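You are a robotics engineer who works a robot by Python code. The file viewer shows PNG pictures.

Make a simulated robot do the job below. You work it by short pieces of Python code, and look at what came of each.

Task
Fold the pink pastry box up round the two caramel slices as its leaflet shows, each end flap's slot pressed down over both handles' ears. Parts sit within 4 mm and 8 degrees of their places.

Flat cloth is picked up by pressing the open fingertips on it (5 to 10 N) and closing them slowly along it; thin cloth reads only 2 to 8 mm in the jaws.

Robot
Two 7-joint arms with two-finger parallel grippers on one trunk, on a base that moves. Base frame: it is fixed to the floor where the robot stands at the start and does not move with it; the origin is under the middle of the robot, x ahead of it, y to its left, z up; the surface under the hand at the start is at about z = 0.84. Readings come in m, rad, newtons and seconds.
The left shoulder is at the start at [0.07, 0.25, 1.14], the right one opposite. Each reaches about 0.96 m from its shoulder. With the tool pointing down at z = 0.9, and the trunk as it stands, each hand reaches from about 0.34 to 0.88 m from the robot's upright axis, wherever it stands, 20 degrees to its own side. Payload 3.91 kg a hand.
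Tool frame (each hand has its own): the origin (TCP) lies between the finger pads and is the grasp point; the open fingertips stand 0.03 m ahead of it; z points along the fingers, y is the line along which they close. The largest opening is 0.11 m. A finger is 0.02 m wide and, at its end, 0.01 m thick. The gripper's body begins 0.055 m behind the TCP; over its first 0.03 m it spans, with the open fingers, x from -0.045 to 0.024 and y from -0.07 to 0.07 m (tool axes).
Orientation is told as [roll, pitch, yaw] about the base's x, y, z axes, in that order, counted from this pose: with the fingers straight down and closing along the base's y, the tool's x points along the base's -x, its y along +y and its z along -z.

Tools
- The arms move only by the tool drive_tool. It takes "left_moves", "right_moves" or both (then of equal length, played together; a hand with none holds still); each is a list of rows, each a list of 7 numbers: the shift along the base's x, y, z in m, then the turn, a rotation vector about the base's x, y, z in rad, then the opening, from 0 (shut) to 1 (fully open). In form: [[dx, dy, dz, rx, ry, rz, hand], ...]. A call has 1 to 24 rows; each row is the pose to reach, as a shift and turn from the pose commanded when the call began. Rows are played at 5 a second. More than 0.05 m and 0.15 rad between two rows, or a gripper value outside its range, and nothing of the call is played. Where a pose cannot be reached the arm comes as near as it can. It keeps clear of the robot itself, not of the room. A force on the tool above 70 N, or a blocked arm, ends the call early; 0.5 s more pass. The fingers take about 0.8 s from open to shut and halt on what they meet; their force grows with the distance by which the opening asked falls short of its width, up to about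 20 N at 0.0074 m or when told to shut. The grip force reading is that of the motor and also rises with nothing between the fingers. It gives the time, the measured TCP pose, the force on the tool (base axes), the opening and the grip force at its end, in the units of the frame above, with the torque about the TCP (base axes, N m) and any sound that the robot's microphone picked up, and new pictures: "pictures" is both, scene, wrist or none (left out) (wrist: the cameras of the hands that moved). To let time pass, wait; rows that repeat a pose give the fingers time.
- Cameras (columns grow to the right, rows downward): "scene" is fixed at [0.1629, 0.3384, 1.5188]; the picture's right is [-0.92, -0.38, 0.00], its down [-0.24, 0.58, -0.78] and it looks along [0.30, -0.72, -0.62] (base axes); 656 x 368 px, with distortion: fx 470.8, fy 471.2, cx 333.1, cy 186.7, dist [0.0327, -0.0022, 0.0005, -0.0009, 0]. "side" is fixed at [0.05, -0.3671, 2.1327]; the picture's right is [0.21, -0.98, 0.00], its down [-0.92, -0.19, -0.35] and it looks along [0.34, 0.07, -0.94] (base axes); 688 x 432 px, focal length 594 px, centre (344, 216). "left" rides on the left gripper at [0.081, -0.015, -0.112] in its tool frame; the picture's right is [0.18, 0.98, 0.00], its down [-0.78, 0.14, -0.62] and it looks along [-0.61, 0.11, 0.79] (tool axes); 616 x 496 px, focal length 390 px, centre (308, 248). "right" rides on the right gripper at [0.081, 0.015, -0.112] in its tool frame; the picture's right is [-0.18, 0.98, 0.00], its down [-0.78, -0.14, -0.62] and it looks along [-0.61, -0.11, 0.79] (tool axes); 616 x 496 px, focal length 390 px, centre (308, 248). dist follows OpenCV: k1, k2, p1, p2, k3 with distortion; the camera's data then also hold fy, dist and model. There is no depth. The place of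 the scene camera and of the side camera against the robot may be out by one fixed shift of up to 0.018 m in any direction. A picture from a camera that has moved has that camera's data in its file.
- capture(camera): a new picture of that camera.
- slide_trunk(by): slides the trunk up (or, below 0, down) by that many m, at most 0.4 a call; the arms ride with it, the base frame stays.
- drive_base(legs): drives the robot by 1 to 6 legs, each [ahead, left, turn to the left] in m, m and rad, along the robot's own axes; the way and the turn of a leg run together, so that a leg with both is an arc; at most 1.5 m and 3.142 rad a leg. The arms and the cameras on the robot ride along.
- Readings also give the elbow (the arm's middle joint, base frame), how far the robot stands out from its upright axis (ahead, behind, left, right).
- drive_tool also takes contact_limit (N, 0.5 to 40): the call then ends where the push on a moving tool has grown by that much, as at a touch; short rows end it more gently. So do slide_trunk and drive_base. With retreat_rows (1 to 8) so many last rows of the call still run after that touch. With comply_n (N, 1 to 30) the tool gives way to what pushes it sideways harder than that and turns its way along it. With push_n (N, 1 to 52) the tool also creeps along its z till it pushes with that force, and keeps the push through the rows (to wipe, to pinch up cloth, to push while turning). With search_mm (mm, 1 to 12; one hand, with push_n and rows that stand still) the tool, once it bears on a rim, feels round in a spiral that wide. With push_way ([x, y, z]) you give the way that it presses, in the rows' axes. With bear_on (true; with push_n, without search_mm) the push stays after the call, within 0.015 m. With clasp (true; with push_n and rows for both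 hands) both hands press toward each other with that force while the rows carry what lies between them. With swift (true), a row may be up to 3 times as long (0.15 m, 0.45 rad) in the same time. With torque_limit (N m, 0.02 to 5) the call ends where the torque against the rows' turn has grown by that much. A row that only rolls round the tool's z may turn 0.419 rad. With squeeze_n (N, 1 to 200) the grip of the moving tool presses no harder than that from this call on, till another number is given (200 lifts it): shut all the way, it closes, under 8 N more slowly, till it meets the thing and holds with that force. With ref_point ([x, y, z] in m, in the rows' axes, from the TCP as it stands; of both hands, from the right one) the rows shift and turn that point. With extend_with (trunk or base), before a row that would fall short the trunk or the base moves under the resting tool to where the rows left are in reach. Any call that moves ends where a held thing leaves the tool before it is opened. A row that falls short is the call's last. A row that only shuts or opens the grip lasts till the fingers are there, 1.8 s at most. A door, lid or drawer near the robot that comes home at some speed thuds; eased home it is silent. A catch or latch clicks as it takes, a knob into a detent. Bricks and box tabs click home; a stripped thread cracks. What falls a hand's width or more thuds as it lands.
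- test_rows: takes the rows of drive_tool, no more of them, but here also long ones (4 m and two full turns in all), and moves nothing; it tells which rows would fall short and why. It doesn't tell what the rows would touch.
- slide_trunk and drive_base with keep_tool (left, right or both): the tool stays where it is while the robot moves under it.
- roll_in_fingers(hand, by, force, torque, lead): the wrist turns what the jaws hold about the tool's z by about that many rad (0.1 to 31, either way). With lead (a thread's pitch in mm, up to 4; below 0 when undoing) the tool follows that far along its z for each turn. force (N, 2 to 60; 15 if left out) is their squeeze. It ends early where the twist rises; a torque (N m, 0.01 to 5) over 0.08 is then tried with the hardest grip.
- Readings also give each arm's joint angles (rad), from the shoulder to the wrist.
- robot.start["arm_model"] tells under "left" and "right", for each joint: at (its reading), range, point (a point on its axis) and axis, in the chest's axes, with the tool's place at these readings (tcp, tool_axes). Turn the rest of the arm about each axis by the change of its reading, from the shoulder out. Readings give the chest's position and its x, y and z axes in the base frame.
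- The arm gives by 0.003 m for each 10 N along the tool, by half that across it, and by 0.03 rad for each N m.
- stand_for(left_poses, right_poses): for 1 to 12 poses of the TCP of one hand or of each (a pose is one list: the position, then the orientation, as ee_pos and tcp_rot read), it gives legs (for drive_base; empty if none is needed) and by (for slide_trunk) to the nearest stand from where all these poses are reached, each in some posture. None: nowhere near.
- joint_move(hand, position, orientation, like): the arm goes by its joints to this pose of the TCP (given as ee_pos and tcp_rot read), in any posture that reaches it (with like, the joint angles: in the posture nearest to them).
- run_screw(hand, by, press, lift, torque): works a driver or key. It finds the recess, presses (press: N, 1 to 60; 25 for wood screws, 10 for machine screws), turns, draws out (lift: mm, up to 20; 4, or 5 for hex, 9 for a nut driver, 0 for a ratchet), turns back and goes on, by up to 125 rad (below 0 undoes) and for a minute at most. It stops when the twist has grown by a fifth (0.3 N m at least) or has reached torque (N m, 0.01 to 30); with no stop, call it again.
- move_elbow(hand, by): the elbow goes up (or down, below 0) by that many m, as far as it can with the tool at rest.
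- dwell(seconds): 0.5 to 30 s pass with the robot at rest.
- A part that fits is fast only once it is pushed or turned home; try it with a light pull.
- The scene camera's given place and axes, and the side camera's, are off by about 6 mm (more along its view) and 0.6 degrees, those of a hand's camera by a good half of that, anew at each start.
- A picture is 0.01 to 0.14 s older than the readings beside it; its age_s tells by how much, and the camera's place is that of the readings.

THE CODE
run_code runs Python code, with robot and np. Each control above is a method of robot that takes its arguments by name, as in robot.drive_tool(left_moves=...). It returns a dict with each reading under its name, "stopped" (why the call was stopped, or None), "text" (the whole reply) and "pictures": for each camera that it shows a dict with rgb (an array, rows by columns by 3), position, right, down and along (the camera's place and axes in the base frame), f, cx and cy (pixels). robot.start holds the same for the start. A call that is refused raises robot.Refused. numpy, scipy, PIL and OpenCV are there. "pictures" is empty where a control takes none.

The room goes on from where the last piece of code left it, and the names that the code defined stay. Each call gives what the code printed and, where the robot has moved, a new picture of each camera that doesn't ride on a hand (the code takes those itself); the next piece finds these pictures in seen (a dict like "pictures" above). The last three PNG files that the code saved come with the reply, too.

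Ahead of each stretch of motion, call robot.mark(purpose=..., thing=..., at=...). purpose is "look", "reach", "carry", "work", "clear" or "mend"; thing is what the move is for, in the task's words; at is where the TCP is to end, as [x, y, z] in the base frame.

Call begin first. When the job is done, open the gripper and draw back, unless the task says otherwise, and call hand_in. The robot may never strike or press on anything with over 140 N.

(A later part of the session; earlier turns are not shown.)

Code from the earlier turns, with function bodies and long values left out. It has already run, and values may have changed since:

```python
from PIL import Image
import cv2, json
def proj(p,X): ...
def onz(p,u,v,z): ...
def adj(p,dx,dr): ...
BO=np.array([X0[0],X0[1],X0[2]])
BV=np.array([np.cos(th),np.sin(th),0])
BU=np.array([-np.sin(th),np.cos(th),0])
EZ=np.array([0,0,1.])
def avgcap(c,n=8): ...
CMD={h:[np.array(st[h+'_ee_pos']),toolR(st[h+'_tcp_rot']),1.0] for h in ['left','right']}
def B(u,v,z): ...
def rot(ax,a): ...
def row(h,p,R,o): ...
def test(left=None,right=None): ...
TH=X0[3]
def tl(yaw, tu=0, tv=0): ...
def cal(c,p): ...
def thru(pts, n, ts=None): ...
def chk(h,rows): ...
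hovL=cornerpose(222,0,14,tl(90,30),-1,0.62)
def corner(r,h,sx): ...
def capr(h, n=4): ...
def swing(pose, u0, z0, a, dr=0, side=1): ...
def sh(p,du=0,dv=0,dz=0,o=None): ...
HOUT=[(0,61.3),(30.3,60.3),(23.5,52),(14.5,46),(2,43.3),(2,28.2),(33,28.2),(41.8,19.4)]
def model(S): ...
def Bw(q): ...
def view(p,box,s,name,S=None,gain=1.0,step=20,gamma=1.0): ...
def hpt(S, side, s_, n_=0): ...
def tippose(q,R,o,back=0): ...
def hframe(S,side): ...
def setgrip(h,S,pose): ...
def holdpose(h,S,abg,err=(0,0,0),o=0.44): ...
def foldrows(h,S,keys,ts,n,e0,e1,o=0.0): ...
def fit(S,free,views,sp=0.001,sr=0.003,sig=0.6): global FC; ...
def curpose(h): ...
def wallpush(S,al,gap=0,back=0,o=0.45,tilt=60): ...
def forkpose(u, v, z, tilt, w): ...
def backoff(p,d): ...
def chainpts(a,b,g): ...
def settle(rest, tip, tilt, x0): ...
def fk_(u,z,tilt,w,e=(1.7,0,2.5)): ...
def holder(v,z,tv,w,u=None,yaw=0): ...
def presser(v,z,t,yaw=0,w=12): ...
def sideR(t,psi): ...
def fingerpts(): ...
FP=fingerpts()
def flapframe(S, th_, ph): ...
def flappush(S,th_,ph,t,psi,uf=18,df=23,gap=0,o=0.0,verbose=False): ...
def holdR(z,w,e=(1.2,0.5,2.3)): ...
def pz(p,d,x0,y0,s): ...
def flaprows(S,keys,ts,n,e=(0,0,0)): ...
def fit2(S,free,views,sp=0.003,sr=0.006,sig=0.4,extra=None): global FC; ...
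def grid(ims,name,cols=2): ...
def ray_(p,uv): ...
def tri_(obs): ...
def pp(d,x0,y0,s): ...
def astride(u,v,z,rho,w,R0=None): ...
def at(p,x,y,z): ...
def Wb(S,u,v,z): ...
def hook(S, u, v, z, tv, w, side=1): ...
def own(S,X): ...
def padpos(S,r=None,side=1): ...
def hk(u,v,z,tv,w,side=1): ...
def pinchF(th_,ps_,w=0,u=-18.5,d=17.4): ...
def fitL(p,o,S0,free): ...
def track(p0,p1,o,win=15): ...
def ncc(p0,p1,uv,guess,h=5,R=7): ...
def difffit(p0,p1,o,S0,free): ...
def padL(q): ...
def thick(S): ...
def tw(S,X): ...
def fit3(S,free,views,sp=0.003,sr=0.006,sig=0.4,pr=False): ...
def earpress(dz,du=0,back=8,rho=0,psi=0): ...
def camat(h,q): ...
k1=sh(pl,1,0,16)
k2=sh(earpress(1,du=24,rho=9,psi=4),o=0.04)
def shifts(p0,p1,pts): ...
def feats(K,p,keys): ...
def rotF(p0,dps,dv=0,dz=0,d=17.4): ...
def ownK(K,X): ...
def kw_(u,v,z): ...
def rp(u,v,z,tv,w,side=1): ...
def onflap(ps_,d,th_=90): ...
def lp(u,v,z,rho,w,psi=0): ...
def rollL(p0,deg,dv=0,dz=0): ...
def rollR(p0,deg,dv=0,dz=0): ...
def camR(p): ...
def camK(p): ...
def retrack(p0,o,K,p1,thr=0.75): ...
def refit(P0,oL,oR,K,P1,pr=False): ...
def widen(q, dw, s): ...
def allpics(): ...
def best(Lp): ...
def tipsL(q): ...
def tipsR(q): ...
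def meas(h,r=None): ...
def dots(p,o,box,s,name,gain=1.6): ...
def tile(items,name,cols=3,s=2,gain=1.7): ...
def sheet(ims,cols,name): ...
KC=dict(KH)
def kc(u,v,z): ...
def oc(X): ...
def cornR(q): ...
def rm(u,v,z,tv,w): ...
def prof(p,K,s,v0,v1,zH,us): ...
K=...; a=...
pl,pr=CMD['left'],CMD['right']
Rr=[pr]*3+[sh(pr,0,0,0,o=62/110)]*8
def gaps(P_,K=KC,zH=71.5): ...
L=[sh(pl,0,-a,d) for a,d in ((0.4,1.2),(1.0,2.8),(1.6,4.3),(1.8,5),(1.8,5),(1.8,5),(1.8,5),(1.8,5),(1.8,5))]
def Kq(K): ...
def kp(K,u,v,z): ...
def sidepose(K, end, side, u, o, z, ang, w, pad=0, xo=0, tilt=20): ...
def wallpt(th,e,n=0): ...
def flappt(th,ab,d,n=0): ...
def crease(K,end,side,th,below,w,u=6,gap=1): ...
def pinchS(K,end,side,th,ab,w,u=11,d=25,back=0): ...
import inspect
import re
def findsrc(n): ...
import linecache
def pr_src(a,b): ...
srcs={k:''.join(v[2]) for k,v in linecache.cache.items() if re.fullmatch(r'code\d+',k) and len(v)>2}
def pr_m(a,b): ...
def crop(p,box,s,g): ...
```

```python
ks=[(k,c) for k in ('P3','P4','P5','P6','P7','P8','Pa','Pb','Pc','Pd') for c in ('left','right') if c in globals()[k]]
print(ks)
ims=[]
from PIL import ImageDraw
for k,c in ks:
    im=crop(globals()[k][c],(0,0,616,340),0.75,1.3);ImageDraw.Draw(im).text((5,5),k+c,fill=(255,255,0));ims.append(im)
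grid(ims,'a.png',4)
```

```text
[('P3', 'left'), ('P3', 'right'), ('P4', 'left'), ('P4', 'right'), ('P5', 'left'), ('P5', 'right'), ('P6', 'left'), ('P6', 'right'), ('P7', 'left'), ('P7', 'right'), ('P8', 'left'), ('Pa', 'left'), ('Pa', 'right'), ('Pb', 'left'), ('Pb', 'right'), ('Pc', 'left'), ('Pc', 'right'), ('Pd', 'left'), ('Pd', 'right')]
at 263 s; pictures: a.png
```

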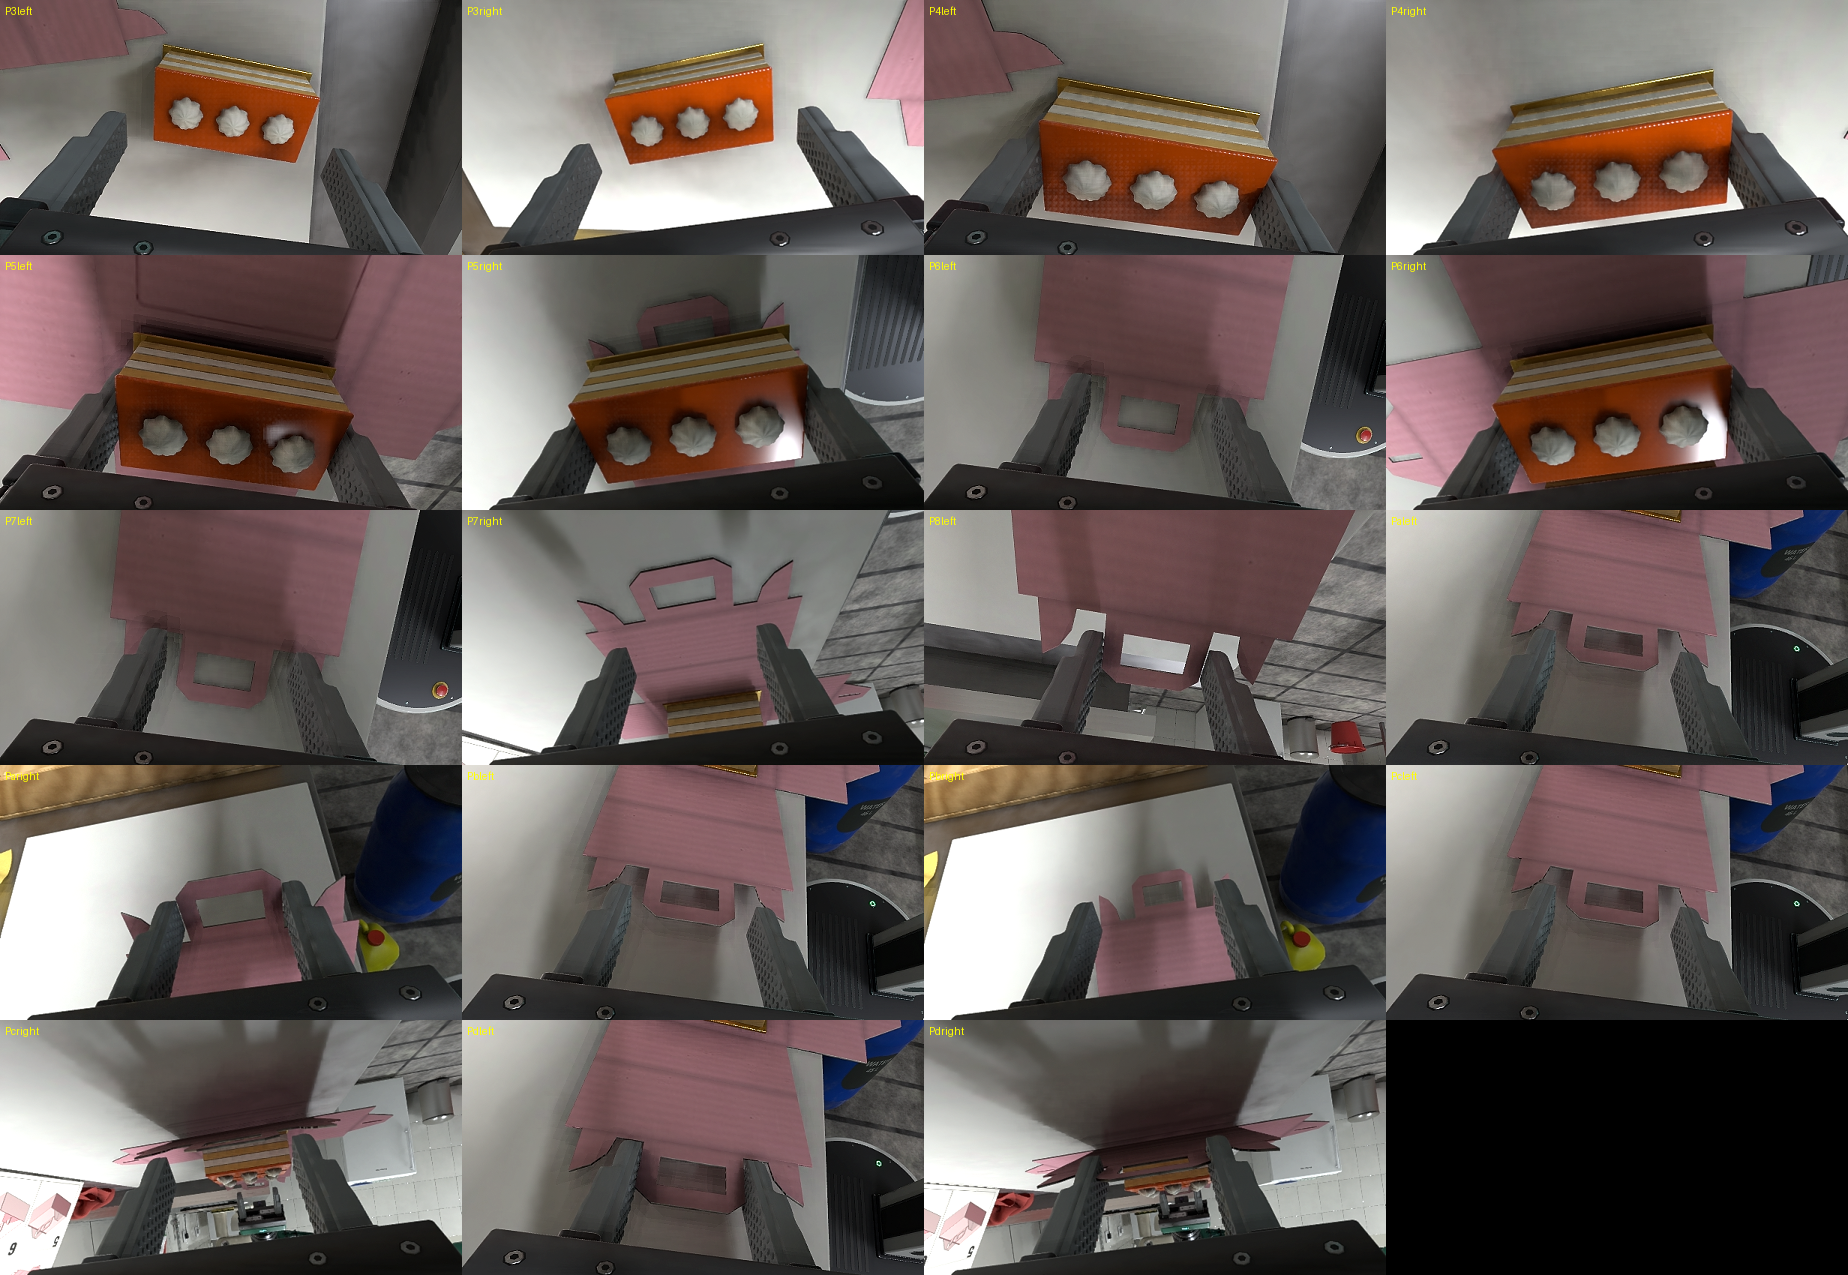

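```python
def pr_a(a,b):
    for i in range(a,b+1):
        k='code%d'%i
        if k in srcs:
            print('###',k);print('\n'.join(l[:420] for l in srcs[k].split('\n') if l.strip() and not l.startswith(('view(','zoom('))))
pr_a(36,44)
```

```text
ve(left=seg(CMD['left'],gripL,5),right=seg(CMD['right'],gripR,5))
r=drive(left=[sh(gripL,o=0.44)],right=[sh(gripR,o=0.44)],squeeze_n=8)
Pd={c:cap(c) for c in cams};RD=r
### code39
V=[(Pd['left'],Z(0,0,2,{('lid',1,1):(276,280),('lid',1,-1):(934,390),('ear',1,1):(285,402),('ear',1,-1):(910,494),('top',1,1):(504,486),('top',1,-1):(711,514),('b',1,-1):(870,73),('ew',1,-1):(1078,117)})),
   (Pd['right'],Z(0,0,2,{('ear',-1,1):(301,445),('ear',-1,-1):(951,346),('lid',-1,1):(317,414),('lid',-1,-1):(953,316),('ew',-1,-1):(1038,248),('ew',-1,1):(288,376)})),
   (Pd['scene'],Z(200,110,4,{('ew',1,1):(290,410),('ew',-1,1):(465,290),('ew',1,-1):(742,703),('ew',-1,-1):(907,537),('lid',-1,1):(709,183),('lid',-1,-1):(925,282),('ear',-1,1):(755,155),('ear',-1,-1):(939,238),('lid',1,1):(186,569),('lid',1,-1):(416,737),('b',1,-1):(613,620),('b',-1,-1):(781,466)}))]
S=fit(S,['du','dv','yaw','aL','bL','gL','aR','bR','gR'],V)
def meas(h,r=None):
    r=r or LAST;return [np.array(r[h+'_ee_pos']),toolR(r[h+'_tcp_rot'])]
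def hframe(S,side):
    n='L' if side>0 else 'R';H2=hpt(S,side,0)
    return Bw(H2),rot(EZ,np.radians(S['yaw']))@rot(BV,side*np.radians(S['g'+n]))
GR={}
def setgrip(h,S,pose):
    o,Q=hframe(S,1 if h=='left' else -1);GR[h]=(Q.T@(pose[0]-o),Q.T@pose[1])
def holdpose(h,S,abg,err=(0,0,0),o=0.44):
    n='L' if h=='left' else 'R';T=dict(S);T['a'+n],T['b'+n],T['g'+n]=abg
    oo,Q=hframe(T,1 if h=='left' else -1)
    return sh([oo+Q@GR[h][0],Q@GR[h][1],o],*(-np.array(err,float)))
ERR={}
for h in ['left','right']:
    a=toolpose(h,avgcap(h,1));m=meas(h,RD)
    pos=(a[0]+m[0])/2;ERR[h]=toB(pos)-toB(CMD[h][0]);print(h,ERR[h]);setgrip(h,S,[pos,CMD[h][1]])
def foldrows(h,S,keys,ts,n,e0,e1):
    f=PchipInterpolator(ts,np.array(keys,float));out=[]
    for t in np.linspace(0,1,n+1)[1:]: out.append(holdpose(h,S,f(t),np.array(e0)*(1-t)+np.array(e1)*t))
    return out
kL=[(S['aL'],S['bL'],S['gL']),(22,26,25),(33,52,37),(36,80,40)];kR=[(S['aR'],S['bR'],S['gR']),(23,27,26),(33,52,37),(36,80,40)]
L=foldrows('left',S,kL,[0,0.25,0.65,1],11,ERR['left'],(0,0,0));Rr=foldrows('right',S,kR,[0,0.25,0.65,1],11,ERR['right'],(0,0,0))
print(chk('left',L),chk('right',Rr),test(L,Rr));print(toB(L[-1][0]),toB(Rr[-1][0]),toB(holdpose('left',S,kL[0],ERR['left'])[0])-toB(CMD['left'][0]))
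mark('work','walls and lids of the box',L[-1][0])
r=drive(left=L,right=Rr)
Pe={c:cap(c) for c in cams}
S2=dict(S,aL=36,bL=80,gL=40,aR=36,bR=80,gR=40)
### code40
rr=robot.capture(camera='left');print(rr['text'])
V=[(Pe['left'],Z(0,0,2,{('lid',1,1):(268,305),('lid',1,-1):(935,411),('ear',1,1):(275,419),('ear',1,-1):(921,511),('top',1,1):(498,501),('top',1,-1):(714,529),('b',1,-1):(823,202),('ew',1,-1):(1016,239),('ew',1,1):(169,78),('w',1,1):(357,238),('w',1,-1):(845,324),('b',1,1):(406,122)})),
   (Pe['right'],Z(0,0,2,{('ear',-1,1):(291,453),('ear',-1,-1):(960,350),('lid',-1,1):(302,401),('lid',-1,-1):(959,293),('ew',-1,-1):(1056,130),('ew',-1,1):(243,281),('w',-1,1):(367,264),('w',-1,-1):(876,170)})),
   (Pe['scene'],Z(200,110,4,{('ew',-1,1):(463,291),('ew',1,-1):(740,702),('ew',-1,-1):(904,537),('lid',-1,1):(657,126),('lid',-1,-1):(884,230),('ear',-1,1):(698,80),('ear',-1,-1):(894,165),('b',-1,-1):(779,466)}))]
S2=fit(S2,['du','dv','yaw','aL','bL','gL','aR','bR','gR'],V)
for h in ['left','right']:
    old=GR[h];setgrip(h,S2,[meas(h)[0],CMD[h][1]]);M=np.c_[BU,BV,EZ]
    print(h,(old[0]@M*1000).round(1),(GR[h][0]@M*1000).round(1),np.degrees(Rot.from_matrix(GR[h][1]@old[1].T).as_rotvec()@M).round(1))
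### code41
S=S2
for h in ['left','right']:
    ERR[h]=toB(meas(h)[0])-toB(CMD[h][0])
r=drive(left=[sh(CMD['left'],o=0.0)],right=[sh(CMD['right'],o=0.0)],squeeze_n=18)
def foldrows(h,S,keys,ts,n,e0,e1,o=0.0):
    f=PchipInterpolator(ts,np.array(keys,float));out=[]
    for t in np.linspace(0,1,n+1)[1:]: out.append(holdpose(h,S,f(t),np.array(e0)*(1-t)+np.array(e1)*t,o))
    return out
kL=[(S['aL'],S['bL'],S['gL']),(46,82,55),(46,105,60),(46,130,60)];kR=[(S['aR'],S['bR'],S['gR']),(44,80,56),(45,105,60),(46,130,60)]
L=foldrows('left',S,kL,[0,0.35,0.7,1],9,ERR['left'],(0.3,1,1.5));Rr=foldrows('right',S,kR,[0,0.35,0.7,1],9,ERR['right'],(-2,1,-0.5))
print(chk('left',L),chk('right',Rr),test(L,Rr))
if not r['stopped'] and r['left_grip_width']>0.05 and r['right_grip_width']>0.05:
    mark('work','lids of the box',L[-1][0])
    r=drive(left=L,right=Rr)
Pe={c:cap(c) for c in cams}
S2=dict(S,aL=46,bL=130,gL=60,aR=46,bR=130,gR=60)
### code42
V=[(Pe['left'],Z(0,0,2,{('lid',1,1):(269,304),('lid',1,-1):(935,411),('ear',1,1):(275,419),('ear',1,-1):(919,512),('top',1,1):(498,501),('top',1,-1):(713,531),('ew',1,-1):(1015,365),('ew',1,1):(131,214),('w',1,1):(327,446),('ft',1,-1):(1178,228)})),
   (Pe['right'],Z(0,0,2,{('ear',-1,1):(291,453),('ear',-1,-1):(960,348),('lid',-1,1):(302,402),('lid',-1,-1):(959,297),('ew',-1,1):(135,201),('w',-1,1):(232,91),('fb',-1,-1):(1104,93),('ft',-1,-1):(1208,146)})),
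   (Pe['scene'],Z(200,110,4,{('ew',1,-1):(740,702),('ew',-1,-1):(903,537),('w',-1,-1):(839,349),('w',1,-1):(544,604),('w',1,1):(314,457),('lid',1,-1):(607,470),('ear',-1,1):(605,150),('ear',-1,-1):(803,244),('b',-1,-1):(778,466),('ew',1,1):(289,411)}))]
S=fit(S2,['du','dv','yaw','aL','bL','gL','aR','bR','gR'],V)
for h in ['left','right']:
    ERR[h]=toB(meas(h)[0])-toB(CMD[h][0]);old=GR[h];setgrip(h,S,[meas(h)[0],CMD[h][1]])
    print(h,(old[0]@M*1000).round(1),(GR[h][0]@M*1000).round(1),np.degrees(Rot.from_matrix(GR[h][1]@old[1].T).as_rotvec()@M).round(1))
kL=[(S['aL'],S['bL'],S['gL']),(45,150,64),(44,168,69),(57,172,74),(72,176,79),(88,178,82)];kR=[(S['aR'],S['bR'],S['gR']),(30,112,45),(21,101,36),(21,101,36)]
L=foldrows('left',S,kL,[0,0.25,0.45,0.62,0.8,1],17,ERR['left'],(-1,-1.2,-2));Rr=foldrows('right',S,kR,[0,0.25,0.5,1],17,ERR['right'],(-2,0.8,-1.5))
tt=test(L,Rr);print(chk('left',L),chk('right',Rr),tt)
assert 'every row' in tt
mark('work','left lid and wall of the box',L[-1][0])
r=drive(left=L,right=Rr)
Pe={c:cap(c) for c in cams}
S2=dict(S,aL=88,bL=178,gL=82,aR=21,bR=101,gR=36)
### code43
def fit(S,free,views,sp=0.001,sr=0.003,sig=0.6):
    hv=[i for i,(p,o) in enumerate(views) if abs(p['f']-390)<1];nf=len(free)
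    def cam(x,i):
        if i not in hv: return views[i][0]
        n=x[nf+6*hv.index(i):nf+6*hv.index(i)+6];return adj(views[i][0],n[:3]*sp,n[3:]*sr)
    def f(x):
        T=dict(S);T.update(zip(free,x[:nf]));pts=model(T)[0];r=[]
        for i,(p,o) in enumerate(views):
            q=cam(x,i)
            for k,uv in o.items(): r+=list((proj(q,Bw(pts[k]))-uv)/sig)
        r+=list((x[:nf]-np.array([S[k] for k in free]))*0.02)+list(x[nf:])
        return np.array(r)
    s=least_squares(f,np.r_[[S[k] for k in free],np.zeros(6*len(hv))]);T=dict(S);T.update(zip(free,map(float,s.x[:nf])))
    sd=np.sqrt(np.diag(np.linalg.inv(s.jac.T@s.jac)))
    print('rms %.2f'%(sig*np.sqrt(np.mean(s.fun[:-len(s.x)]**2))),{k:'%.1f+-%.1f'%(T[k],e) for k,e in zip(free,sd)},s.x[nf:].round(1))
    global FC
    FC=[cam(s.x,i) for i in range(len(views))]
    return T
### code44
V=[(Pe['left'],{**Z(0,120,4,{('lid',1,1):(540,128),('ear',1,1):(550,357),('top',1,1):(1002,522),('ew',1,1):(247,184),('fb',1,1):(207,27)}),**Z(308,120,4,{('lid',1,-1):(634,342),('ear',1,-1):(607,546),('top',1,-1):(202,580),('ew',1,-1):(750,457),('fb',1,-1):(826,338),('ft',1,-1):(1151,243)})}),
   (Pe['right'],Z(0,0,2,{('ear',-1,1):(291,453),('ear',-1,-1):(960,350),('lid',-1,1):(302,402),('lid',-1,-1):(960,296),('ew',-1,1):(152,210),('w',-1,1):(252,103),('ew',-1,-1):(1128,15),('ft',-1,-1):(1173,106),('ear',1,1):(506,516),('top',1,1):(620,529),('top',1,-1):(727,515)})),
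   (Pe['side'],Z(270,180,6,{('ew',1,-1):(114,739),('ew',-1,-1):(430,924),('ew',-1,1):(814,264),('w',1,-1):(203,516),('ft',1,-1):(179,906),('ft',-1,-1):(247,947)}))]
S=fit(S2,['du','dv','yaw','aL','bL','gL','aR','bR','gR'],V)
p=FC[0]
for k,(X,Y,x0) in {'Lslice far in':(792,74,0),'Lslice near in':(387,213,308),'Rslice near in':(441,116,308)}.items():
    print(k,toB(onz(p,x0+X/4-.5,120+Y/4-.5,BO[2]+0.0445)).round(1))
at 263 s; pictures: none, as the robot has not moved
```

```python
pr_a(45,55)
```

```text
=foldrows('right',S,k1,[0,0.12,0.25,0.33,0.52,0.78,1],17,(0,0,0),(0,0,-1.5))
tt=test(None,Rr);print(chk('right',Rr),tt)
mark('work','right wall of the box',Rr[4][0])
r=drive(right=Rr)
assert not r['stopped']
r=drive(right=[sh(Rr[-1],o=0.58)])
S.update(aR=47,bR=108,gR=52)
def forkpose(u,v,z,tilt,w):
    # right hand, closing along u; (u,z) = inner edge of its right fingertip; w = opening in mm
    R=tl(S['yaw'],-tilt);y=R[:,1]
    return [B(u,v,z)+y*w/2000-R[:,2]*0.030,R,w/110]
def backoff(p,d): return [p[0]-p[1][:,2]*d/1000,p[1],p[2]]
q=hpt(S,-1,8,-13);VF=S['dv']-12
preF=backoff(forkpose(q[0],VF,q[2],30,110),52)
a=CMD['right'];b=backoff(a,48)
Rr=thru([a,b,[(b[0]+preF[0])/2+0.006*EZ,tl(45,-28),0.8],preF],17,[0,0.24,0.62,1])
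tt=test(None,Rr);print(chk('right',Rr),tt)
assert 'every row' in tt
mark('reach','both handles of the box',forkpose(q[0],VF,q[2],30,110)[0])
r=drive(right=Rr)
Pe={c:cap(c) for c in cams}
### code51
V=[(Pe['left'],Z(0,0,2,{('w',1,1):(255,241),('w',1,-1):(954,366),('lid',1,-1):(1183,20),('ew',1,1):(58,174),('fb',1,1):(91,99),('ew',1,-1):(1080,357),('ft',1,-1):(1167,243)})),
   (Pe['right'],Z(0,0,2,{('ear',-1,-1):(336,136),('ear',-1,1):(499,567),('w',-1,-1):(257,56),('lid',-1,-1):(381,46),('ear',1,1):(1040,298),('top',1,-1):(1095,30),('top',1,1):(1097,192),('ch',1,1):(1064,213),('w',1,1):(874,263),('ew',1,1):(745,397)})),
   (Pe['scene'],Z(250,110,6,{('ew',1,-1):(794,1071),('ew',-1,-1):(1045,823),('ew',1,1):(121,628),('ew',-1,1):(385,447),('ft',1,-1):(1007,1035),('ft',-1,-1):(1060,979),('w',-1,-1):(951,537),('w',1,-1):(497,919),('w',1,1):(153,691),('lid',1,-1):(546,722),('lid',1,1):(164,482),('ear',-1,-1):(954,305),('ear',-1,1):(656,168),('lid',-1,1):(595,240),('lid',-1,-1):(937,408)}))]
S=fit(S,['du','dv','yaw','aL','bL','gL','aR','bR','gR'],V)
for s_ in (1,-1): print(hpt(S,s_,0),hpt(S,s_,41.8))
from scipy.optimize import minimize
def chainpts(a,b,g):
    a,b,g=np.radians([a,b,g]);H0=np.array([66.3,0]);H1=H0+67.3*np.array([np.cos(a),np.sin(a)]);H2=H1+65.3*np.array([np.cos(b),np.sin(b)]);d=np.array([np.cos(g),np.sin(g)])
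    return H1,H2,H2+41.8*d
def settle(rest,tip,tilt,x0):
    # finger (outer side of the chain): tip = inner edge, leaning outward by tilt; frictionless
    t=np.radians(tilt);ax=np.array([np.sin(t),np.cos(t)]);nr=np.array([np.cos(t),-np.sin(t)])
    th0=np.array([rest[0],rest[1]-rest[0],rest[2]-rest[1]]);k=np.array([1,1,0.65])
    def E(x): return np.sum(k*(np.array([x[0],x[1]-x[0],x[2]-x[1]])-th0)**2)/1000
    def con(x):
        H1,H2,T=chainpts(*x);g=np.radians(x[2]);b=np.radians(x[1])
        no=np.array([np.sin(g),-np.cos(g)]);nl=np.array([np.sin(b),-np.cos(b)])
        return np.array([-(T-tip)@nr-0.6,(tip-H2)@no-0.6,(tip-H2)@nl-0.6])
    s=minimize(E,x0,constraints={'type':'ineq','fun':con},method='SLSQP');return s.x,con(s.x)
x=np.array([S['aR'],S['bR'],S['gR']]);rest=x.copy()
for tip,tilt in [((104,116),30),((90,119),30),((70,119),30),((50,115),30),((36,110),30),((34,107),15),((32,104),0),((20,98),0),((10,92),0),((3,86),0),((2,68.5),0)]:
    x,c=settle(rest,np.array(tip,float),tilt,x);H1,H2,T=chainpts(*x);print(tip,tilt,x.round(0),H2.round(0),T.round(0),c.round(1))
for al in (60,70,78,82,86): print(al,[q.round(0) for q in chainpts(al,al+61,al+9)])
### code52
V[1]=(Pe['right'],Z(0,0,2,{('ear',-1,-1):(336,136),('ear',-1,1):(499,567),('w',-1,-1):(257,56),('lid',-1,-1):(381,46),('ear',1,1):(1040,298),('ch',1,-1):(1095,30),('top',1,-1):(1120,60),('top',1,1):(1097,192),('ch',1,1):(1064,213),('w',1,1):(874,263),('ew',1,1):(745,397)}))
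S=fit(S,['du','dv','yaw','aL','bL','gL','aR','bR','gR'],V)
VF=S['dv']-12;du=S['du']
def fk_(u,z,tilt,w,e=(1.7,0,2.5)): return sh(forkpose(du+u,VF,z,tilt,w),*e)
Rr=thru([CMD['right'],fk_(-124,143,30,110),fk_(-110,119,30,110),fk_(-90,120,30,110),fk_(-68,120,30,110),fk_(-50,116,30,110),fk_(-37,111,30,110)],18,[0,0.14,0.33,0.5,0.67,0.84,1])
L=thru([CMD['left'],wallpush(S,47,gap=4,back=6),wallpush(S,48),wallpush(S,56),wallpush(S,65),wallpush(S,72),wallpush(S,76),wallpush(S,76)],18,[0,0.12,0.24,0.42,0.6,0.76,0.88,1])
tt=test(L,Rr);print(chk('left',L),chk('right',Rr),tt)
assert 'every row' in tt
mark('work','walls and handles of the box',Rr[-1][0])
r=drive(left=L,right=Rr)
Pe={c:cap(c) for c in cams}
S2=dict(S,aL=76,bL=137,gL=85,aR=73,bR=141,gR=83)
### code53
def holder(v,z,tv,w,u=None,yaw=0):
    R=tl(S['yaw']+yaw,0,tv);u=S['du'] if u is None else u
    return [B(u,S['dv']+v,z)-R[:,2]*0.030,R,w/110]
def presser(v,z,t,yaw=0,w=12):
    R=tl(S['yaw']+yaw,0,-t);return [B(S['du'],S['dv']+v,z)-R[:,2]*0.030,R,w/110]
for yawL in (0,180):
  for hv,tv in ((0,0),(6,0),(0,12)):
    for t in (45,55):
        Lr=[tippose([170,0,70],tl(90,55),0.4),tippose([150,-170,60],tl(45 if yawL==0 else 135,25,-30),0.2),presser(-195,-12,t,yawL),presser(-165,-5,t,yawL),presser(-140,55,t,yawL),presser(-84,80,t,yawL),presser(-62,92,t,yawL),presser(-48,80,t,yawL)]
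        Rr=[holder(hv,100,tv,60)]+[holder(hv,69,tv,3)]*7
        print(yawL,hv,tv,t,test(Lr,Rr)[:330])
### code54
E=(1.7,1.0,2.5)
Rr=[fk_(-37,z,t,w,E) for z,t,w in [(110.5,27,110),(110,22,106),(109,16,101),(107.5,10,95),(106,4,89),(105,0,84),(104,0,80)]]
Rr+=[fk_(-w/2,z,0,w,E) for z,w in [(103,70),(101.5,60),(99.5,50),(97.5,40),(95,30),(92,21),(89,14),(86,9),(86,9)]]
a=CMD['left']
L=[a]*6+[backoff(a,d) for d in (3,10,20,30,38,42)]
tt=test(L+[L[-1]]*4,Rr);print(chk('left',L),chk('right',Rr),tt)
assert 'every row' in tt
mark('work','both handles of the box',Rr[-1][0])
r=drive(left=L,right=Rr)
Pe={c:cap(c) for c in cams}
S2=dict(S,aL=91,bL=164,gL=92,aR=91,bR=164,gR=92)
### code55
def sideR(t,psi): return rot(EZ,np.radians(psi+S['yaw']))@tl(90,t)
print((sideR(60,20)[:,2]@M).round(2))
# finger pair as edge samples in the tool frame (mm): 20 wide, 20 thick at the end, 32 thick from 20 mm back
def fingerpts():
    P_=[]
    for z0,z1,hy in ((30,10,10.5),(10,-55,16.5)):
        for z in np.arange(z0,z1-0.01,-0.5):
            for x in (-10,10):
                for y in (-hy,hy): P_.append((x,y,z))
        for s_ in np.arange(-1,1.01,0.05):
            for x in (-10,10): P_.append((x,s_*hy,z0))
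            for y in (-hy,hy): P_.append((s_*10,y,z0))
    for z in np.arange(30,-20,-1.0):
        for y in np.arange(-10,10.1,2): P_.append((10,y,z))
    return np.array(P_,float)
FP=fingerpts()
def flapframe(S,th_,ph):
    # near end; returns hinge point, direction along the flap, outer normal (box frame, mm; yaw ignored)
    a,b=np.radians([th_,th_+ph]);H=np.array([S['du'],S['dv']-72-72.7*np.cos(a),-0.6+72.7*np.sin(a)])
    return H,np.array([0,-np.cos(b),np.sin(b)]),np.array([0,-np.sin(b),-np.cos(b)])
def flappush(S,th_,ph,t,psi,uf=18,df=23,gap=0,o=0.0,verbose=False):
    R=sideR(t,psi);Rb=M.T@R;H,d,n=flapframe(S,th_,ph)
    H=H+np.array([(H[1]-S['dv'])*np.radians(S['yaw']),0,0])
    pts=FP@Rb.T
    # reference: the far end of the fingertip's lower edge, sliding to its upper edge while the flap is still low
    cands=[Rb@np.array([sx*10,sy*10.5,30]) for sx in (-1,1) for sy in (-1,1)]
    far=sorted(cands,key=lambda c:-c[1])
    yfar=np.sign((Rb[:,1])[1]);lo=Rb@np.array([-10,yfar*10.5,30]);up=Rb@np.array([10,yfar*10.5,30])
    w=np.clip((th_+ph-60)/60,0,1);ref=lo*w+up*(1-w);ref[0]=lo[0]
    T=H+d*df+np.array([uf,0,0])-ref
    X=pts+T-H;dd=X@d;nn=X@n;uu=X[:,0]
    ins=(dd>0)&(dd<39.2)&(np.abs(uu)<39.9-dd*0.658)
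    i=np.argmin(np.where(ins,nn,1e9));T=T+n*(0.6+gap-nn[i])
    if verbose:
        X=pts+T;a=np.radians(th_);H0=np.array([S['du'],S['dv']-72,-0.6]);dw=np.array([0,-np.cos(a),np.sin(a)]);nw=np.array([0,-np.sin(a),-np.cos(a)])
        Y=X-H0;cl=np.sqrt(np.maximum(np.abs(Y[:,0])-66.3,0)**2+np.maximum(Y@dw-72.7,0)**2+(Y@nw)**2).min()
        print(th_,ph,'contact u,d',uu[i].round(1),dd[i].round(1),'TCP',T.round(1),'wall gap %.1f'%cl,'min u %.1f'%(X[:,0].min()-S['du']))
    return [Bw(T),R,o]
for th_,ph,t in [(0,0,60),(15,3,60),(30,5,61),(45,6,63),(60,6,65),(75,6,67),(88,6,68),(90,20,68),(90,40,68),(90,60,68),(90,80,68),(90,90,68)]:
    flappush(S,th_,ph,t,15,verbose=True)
at 263 s; pictures: none, as the robot has not moved
```

```python
pr_a(174,176)
print(FP.shape)
for z in sorted(set(np.round(FP[:,2],0)))[::-4][:24]:
    q=FP[np.round(FP[:,2],0)==z];print(z,q[:,0].min().round(1),q[:,0].max().round(1),q[:,1].min().round(1),q[:,1].max().round(1))
print(BO,BU,BV,TH)
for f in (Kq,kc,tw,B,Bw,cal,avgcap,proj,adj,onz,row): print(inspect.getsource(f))
```

```text
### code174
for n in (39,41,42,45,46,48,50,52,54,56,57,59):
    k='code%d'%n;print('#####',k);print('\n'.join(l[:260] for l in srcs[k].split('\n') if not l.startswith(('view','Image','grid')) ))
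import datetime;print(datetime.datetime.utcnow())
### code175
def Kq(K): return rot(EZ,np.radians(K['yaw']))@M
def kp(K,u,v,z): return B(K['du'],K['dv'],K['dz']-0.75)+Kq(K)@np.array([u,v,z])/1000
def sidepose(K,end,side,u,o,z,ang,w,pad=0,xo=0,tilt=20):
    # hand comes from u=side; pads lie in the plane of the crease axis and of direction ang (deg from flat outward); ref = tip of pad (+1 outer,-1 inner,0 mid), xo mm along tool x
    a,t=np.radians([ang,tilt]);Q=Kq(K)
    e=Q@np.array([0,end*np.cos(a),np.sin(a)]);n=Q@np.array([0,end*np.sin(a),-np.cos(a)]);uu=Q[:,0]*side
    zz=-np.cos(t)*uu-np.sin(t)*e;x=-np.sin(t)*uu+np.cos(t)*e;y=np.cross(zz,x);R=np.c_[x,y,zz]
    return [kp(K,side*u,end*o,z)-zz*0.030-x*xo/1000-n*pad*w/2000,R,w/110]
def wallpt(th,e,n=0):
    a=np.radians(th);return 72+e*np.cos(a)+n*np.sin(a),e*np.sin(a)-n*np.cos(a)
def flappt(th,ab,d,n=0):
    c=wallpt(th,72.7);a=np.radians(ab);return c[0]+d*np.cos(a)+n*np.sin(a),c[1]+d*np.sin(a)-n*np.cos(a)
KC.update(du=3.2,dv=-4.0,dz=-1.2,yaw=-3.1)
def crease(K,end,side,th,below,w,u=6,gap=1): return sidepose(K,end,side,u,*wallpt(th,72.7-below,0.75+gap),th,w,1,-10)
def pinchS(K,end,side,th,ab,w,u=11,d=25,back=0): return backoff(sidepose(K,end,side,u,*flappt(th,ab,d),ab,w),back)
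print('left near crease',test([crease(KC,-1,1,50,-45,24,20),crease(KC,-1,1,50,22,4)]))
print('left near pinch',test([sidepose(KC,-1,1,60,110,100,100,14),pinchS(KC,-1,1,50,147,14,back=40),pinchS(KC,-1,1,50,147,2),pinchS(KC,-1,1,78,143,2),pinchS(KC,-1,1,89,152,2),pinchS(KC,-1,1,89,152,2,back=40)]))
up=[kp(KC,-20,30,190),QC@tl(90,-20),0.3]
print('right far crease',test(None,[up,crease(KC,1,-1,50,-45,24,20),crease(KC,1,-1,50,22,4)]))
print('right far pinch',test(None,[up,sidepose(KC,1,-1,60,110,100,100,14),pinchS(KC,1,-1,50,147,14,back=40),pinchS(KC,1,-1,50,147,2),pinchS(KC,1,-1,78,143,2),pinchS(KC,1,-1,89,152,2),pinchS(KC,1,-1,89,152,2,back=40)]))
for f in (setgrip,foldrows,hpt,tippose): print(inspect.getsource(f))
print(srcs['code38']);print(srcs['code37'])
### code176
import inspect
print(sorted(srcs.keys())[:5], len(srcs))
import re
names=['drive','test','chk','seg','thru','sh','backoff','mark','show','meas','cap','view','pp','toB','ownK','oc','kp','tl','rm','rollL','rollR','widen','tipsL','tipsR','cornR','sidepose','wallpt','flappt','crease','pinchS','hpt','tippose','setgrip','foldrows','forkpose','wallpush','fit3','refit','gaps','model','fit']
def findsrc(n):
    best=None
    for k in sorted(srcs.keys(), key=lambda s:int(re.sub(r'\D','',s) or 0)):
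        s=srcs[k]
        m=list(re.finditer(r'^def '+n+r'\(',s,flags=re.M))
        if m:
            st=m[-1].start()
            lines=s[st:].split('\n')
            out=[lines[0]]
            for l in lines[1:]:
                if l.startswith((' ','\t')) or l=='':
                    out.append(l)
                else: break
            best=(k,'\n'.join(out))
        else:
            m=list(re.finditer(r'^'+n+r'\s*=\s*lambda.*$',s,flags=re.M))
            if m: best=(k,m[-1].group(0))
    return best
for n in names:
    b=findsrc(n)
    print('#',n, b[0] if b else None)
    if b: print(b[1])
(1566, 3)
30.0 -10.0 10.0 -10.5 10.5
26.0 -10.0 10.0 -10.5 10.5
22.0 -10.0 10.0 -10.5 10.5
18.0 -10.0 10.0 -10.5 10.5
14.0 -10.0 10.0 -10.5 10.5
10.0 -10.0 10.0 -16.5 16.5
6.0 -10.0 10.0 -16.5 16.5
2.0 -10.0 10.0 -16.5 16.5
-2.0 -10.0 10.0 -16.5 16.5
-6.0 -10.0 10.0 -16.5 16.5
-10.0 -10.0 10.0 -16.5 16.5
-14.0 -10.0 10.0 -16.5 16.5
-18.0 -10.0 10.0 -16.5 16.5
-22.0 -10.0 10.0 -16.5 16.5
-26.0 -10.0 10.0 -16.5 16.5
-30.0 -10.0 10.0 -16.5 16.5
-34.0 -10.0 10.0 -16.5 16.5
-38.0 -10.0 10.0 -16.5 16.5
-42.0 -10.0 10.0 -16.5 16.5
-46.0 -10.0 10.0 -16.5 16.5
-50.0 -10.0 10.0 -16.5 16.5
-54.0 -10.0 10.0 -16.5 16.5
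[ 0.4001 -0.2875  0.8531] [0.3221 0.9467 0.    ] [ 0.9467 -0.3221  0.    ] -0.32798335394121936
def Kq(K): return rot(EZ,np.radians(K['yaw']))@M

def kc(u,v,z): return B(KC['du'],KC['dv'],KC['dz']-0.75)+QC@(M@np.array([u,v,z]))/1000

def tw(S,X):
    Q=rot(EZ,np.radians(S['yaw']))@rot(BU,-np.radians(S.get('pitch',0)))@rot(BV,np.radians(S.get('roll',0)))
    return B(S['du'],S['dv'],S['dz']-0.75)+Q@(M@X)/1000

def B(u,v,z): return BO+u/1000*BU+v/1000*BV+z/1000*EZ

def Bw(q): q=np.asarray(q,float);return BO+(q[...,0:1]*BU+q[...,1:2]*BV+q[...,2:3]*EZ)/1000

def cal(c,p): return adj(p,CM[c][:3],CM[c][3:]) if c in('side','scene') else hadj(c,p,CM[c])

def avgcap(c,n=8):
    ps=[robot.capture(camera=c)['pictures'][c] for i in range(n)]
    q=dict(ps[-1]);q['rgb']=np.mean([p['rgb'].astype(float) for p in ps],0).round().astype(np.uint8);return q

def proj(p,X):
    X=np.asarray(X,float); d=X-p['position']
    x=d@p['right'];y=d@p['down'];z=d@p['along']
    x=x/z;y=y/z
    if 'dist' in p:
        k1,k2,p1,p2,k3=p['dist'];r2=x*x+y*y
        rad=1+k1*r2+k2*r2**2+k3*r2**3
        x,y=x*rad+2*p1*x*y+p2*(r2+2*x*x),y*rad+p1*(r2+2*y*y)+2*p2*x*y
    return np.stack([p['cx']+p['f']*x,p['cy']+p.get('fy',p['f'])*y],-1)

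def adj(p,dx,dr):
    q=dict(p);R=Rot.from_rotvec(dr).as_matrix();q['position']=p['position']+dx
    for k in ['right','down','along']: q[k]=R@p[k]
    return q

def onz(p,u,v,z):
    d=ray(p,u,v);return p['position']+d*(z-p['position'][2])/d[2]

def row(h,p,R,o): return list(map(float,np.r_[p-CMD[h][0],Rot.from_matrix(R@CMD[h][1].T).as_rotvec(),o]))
at 263 s; pictures: none, as the robot has not moved
```

```python
pr_a(37,38);pr_a(45,49)
```

```text
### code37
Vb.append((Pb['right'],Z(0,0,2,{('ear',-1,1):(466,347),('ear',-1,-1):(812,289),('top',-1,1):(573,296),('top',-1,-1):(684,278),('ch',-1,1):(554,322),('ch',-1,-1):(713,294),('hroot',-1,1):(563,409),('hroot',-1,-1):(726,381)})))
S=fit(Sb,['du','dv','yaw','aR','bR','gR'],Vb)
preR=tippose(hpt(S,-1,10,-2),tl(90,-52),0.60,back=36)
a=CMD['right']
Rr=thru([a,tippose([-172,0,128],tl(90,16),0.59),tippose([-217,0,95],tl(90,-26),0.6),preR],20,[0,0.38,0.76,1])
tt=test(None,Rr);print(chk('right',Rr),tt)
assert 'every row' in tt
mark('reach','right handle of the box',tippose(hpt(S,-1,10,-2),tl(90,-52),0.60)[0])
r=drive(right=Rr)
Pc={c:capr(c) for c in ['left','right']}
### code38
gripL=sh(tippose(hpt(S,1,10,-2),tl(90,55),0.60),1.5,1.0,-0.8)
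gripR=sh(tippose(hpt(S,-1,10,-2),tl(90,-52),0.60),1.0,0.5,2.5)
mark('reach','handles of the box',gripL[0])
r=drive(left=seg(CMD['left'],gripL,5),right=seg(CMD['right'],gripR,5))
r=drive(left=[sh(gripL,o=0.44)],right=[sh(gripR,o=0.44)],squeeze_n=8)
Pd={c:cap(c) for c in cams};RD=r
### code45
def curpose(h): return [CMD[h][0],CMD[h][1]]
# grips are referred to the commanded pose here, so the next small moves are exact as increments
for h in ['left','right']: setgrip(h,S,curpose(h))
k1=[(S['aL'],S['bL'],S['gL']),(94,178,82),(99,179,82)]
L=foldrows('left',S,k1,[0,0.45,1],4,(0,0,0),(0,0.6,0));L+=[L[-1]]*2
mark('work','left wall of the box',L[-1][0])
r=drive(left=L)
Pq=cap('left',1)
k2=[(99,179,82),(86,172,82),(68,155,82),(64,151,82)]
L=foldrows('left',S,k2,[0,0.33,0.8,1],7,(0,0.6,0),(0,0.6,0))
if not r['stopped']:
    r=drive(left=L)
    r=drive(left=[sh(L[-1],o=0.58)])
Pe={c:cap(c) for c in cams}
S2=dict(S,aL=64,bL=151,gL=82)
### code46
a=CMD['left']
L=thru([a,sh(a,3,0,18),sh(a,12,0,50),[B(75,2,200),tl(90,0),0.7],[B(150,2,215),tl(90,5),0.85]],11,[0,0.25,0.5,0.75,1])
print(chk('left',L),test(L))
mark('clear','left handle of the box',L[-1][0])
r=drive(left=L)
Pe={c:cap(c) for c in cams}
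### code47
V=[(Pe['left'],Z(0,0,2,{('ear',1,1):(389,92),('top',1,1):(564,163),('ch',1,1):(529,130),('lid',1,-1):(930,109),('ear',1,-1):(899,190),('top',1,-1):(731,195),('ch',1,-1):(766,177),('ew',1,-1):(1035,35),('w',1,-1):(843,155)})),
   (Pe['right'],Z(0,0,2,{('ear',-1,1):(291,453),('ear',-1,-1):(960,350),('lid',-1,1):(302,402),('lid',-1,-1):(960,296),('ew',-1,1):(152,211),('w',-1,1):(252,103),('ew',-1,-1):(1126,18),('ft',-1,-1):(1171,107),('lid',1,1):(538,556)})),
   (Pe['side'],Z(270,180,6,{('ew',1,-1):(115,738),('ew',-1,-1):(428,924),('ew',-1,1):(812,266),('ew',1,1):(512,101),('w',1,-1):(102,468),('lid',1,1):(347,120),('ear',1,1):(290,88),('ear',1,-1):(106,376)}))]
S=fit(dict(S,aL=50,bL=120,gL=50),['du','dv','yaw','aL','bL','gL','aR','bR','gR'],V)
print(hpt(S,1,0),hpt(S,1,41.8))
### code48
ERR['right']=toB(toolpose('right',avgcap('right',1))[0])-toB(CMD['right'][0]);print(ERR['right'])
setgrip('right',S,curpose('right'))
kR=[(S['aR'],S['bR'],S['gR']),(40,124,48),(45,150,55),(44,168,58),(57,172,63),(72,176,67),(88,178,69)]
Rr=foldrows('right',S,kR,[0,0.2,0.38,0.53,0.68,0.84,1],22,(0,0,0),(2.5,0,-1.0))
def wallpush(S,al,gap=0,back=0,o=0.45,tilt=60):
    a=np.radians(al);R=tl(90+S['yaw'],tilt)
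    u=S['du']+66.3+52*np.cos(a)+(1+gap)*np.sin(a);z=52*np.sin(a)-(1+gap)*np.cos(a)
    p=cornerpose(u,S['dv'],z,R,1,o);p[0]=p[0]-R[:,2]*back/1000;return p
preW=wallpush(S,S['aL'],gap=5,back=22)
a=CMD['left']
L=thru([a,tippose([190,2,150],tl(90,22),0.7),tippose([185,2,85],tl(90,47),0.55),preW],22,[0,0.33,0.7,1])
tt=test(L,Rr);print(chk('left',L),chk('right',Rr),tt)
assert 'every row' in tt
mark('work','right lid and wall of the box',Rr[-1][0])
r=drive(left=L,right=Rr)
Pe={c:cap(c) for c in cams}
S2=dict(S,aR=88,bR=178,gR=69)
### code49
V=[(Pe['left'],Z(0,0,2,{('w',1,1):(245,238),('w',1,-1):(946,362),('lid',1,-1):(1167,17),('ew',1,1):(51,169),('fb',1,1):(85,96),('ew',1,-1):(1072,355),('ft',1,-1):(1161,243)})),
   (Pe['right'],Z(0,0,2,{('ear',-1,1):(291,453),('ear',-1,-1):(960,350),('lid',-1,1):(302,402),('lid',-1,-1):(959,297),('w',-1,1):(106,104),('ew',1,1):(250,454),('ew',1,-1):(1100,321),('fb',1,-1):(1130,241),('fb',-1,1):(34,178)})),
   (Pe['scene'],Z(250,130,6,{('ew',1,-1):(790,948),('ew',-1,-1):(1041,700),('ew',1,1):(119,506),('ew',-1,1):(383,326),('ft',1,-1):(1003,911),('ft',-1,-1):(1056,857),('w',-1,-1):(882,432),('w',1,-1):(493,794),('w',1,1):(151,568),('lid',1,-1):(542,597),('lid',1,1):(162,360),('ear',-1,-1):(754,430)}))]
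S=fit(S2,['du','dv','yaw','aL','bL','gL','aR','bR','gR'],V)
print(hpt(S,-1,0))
at 263 s; pictures: none, as the robot has not moved
```

```python
def hboxes(h,w):
    bx=[]
    for s in (1,-1):
        bx.append(((0,s*(w/2+5.25),20),(10,5.25,10)));bx.append(((0,s*(w/2+8.25),-22.5),(10,8.25,32.5)))
    bx.append(((-10.5,0,-70),(34.5,70,15)));bx.append(((-3,0,-150),(45,70,65)))
    bx.append(((75,15 if h=='right' else -15,-118),(28,20,22)))
    return bx
def hdist(h,pose,X,which=None):
    Y=(X-pose[0])@pose[1]*1000;best=(1e9,None,None)
    for i,(c,hf) in enumerate(hboxes(h,pose[2]*110)):
        if which and i not in which: continue
        d=np.abs(Y-np.array(c))-np.array(hf);sd=np.linalg.norm(np.maximum(d,0),axis=1)+np.minimum(d.max(1),0)
        j=sd.argmin()
        if sd[j]<best[0]: best=(sd[j],i,j)
    return best
def hpts(h,pose,st=6):
    o=[]
    for c,hf in hboxes(h,pose[2]*110):
        g=[np.linspace(-a,a,max(2,int(2*a/st)+1)) for a in hf];G=np.array(np.meshgrid(*g)).reshape(3,-1).T
        G=G[(np.abs(np.abs(G)-np.array(hf))<1e-6).any(1)];o.append(G+np.array(c))
    return pose[0]+np.vstack(o)@pose[1].T/1000
from matplotlib.path import Path as MPath
def _grid(poly,holes=(),st=2.0):
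    poly=np.array(poly,float);lo,hi=poly.min(0),poly.max(0)
    G=np.array(np.meshgrid(np.arange(lo[0],hi[0],st),np.arange(lo[1],hi[1],st))).reshape(2,-1).T
    m=MPath(poly).contains_points(G);E=[]
    for pl in (poly,)+tuple(np.array(h,float) for h in holes):
        for a,b in zip(pl,np.roll(pl,-1,0)): E+=list(np.linspace(a,b,int(np.linalg.norm(b-a)/1.0)+2))
    for h in holes: m&=~MPath(np.array(h,float)).contains_points(G)
    return np.vstack([G[m],E])
G_w=_grid([(0,70.6),(67.3,70.6),(67.3,-70.6),(0,-70.6)],st=3);G_l=_grid([(0,70.6),(65.3,70.6),(65.3,-70.6),(0,-70.6)],st=3)
G_h=_grid(HOUT+[(s,-v) for s,v in HOUT[::-1]],[[(11.5,18.3),(31.5,18.3),(31.5,-18.3),(11.5,-18.3)]])
G_e=_grid([(0,66.3),(72.7,66.3),(72.7,-66.3),(0,-66.3)],st=3);G_f=_grid([(0,39.9),(39.2,14.1),(39.2,-14.1),(0,-39.9)],[[(7,2.75),(32.5,2.75),(32.5,-2.75),(7,-2.75)]])
def dirv(a): return np.array([np.cos(np.radians(a)),np.sin(np.radians(a))])
def kpv(K,X): return B(K['du'],K['dv'],K['dz']-0.75)+np.asarray(X,float)@Kq(K).T/1000
def sidepts(K,side,a,b,g):
    H0=np.array([66.3,0]);H1=H0+67.3*dirv(a);H2=H1+65.3*dirv(b);o={}
    for nm,H,an,G in (('wall',H0,a,G_w),('lid',H1,b,G_l),('handle',H2,g,G_h)):
        q=H+G[:,:1]*dirv(an);o[nm+'LR'[side<0]]=kpv(K,np.c_[side*q[:,0],G[:,1],q[:,1]])
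    return o
def endpts(K,end,e,f):
    H0=np.array([72.,0]);H1=H0+72.7*dirv(e);o={}
    for nm,H,an,G in (('end',H0,e,G_e),('flap',H1,f,G_f)):
        q=H+G[:,:1]*dirv(an);o[nm+'FN'[end<0]]=kpv(K,np.c_[G[:,1],end*q[:,0],q[:,1]])
    return o
def cakepts(K):
    G=np.array(np.meshgrid(np.arange(-58,58.1,2),np.arange(-54,54.1,2),[47.])).reshape(3,-1).T
    S_=np.array(np.meshgrid([-58,58],np.arange(-54,54.1,3),np.arange(0,47,3.))).reshape(3,-1).T
    T_=np.array(np.meshgrid(np.arange(-58,58.1,3),[-54,54],np.arange(0,47,3.))).reshape(3,-1).T
    Ro=np.array(np.meshgrid([-40,-31,-22,22,31,40],np.arange(-40,40.1,3),[55.])).reshape(3,-1).T
    return {'cake':kpv(K,np.vstack([G,S_,T_,Ro]))}
def clr(h,pose,parts,skip=()):
    o=sorted((round(float(hdist(h,pose,X)[0]),1),k) for k,X in parts.items() if k not in skip)
    return o[:2]+[('zmin',round(float((hpts(h,pose,20)[:,2].min()-BO[2])*1000),1))]
def hh(pl,pr): return round(float(hdist('left',pl,hpts('right',pr))[0]),1)
def ik2(H2):
    d=np.array(H2,float)-[66.3,0];L=np.linalg.norm(d);a=np.degrees(np.arctan2(d[1],d[0])-np.arccos((67.3**2+L*L-65.3**2)/(2*67.3*L)))
    e=d-67.3*dirv(a);return a,np.degrees(np.arctan2(e[1],e[0]))%360
def QK_(K): return rot(EZ,np.radians(K['yaw']))
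def tipK(K,u,v,z,R,w): return [kp(K,u,v,z)-R[:,2]*0.030,R,w/110]
def topend(K,end,th,e,n_out,w,u=0):
    # tool parallel to the end wall, outer pad's tip at (e,n_out) in wall axes
    R=QK_(K)@tl(90,0,end*(90-th));o,z=wallpt(th,e,n_out-w/2);return tipK(K,u,end*o,z,R,w)
K=dict(KC)
hovL=topend(K,-1,55,128,6,32)
a=CMD['left']
k1=sh(backoff(a,14),0,-3,12);k2=tipK(K,38,-105,128,QK_(K)@tl(90,40,-16),31)
L=thru([a,k1,k2,hovL],14,[0,0.2,0.6,1])
parts={**sidepts(K,1,*ik2((2,71.7)),93),**sidepts(K,-1,*ik2((2,71.7)),91),**endpts(K,-1,89,163.5),**endpts(K,1,89,128)}
pr=CMD['right']
Rr=[sh(pr,1.0*k,0.3*k,7.5*k) for k in (0.15,0.45,0.8,1)];Rr+=[sh(Rr[-1],o=w/110) for w in (57,52,48,48)]
for i,q in enumerate(L): print(oc(q[0]+q[1][:,2]*0.03),clr('left',q,parts),hh(q,Rr[min(i,7)]))
print(chk('left',L),test(L,Rr+[Rr[-1]]*6))
print(oc(meas('right')[0]),oc(pr[0]))
print('crease reach L',test([hovL,topend(K,-1,55,46,1,4)]))
for th in (50,55,60,65): print('crease reach R',th,test(None,[tipK(K,0,0,165,QK_(K)@tl(90),60),topend(K,1,th,128,6,32),topend(K,1,th,46,1,4)]))
```

```text
Traceback (most recent call last):
  File "code195", line 22, in <module>
    from matplotlib.path import Path as MPath
ModuleNotFoundError: No module named 'matplotlib'
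at 263 s; pictures: none, as the robot has not moved
```

```python
class MPath:
    def __init__(s,p): s.p=np.array(p,np.float32)
    def contains_points(s,G): return np.array([cv2.pointPolygonTest(s.p,(float(x),float(y)),False)>0 for x,y in G])
src_=''.join(linecache.cache['code195'][2]);rest_=src_.split('from matplotlib.path import Path as MPath\n')[1]
exec(rest_)
```

```text
[ 18.3 -67.9  95.9] [(10.9, 'flapN'), (11.0, 'endN'), ('zmin', 59.5)] 7.1
[ 22.9 -69.6 101.9] [(17.0, 'endN'), (17.0, 'flapN'), ('zmin', 65.4)] 10.9
[ 27.  -71.1 107.4] [(22.7, 'endN'), (22.7, 'flapN'), ('zmin', 72.7)] 14.8
[ 31.  -74.1 112.1] [(28.8, 'endN'), (28.8, 'flapN'), ('zmin', 86.5)] 17.8
[ 34.2 -79.6 117.7] [(37.0, 'endN'), (37.0, 'flapN'), ('zmin', 99.6)] 22.9
[ 36.6 -86.7 123. ] [(45.7, 'handleL'), (45.9, 'endN'), ('zmin', 105.7)] 25.0
[ 37.9 -94.5 127. ] [(50.5, 'handleL'), (51.8, 'flapN'), ('zmin', 110.4)] 20.0
[  38.2 -102.2  128.4] [(53.3, 'handleL'), (54.5, 'handleR'), ('zmin', 112.7)] 18.7
[  37.5 -107.9  126.9] [(54.2, 'handleL'), (55.3, 'handleR'), ('zmin', 111.3)] 21.5
[  34.3 -113.1  125. ] [(54.2, 'handleL'), (55.1, 'handleR'), ('zmin', 109.0)] 12.1
[  28.7 -118.5  122.7] [(53.9, 'handleL'), (54.6, 'handleR'), ('zmin', 106.3)] 19.7
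[  20.9 -124.4  119.8] [(54.2, 'handleL'), (54.7, 'handleR'), ('zmin', 103.1)] 30.5
[  11.2 -130.6  115.8] [(56.1, 'handleL'), (56.3, 'handleR'), ('zmin', 98.9)] 43.0
[  -0.  -137.2  110.6] [(60.1, 'handleL'), (60.1, 'handleR'), ('zmin', 93.4)] 57.3
[0.018 0.137] left hand would fall short: row 8, 9, 10, 11 (row 8: joint 3, 5 at its end (1 is at the shoulder); short by 0.006 m and 0.07 rad; another posture of the arm reaches the last pose; with extend_with the robot looks for a place from which the rows are in reach)
[ -2.1  -1.5 118.3] [ -2.2  -1.6 118.8]
crease reach L every row is in reach
crease reach R 50 right hand would fall short: row 2, 3 (row 2: joint 6 at its end (1 is at the shoulder); short by 0.034 m and 0.122 rad; no clear posture reaches the last pose from here; it does with the base 0.1 m ahead and 0.0 to the left; it does with the tool turned by [-0.192, -0.489, 0.0] rad about the base axes; with extend_with the robot looks for a place from which the rows are in reach)
crease reach R 55 right hand would fall short: row 2, 3 (row 2: joint 6 at its end (1 is at the shoulder); short by 0.016 m and 0.052 rad; another posture of the arm reaches the last pose; with extend_with the robot looks for a place from which the rows are in reach)
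crease reach R 60 every row is in reach
crease reach R 65 every row is in reach
at 263 s; pictures: scene, side
```

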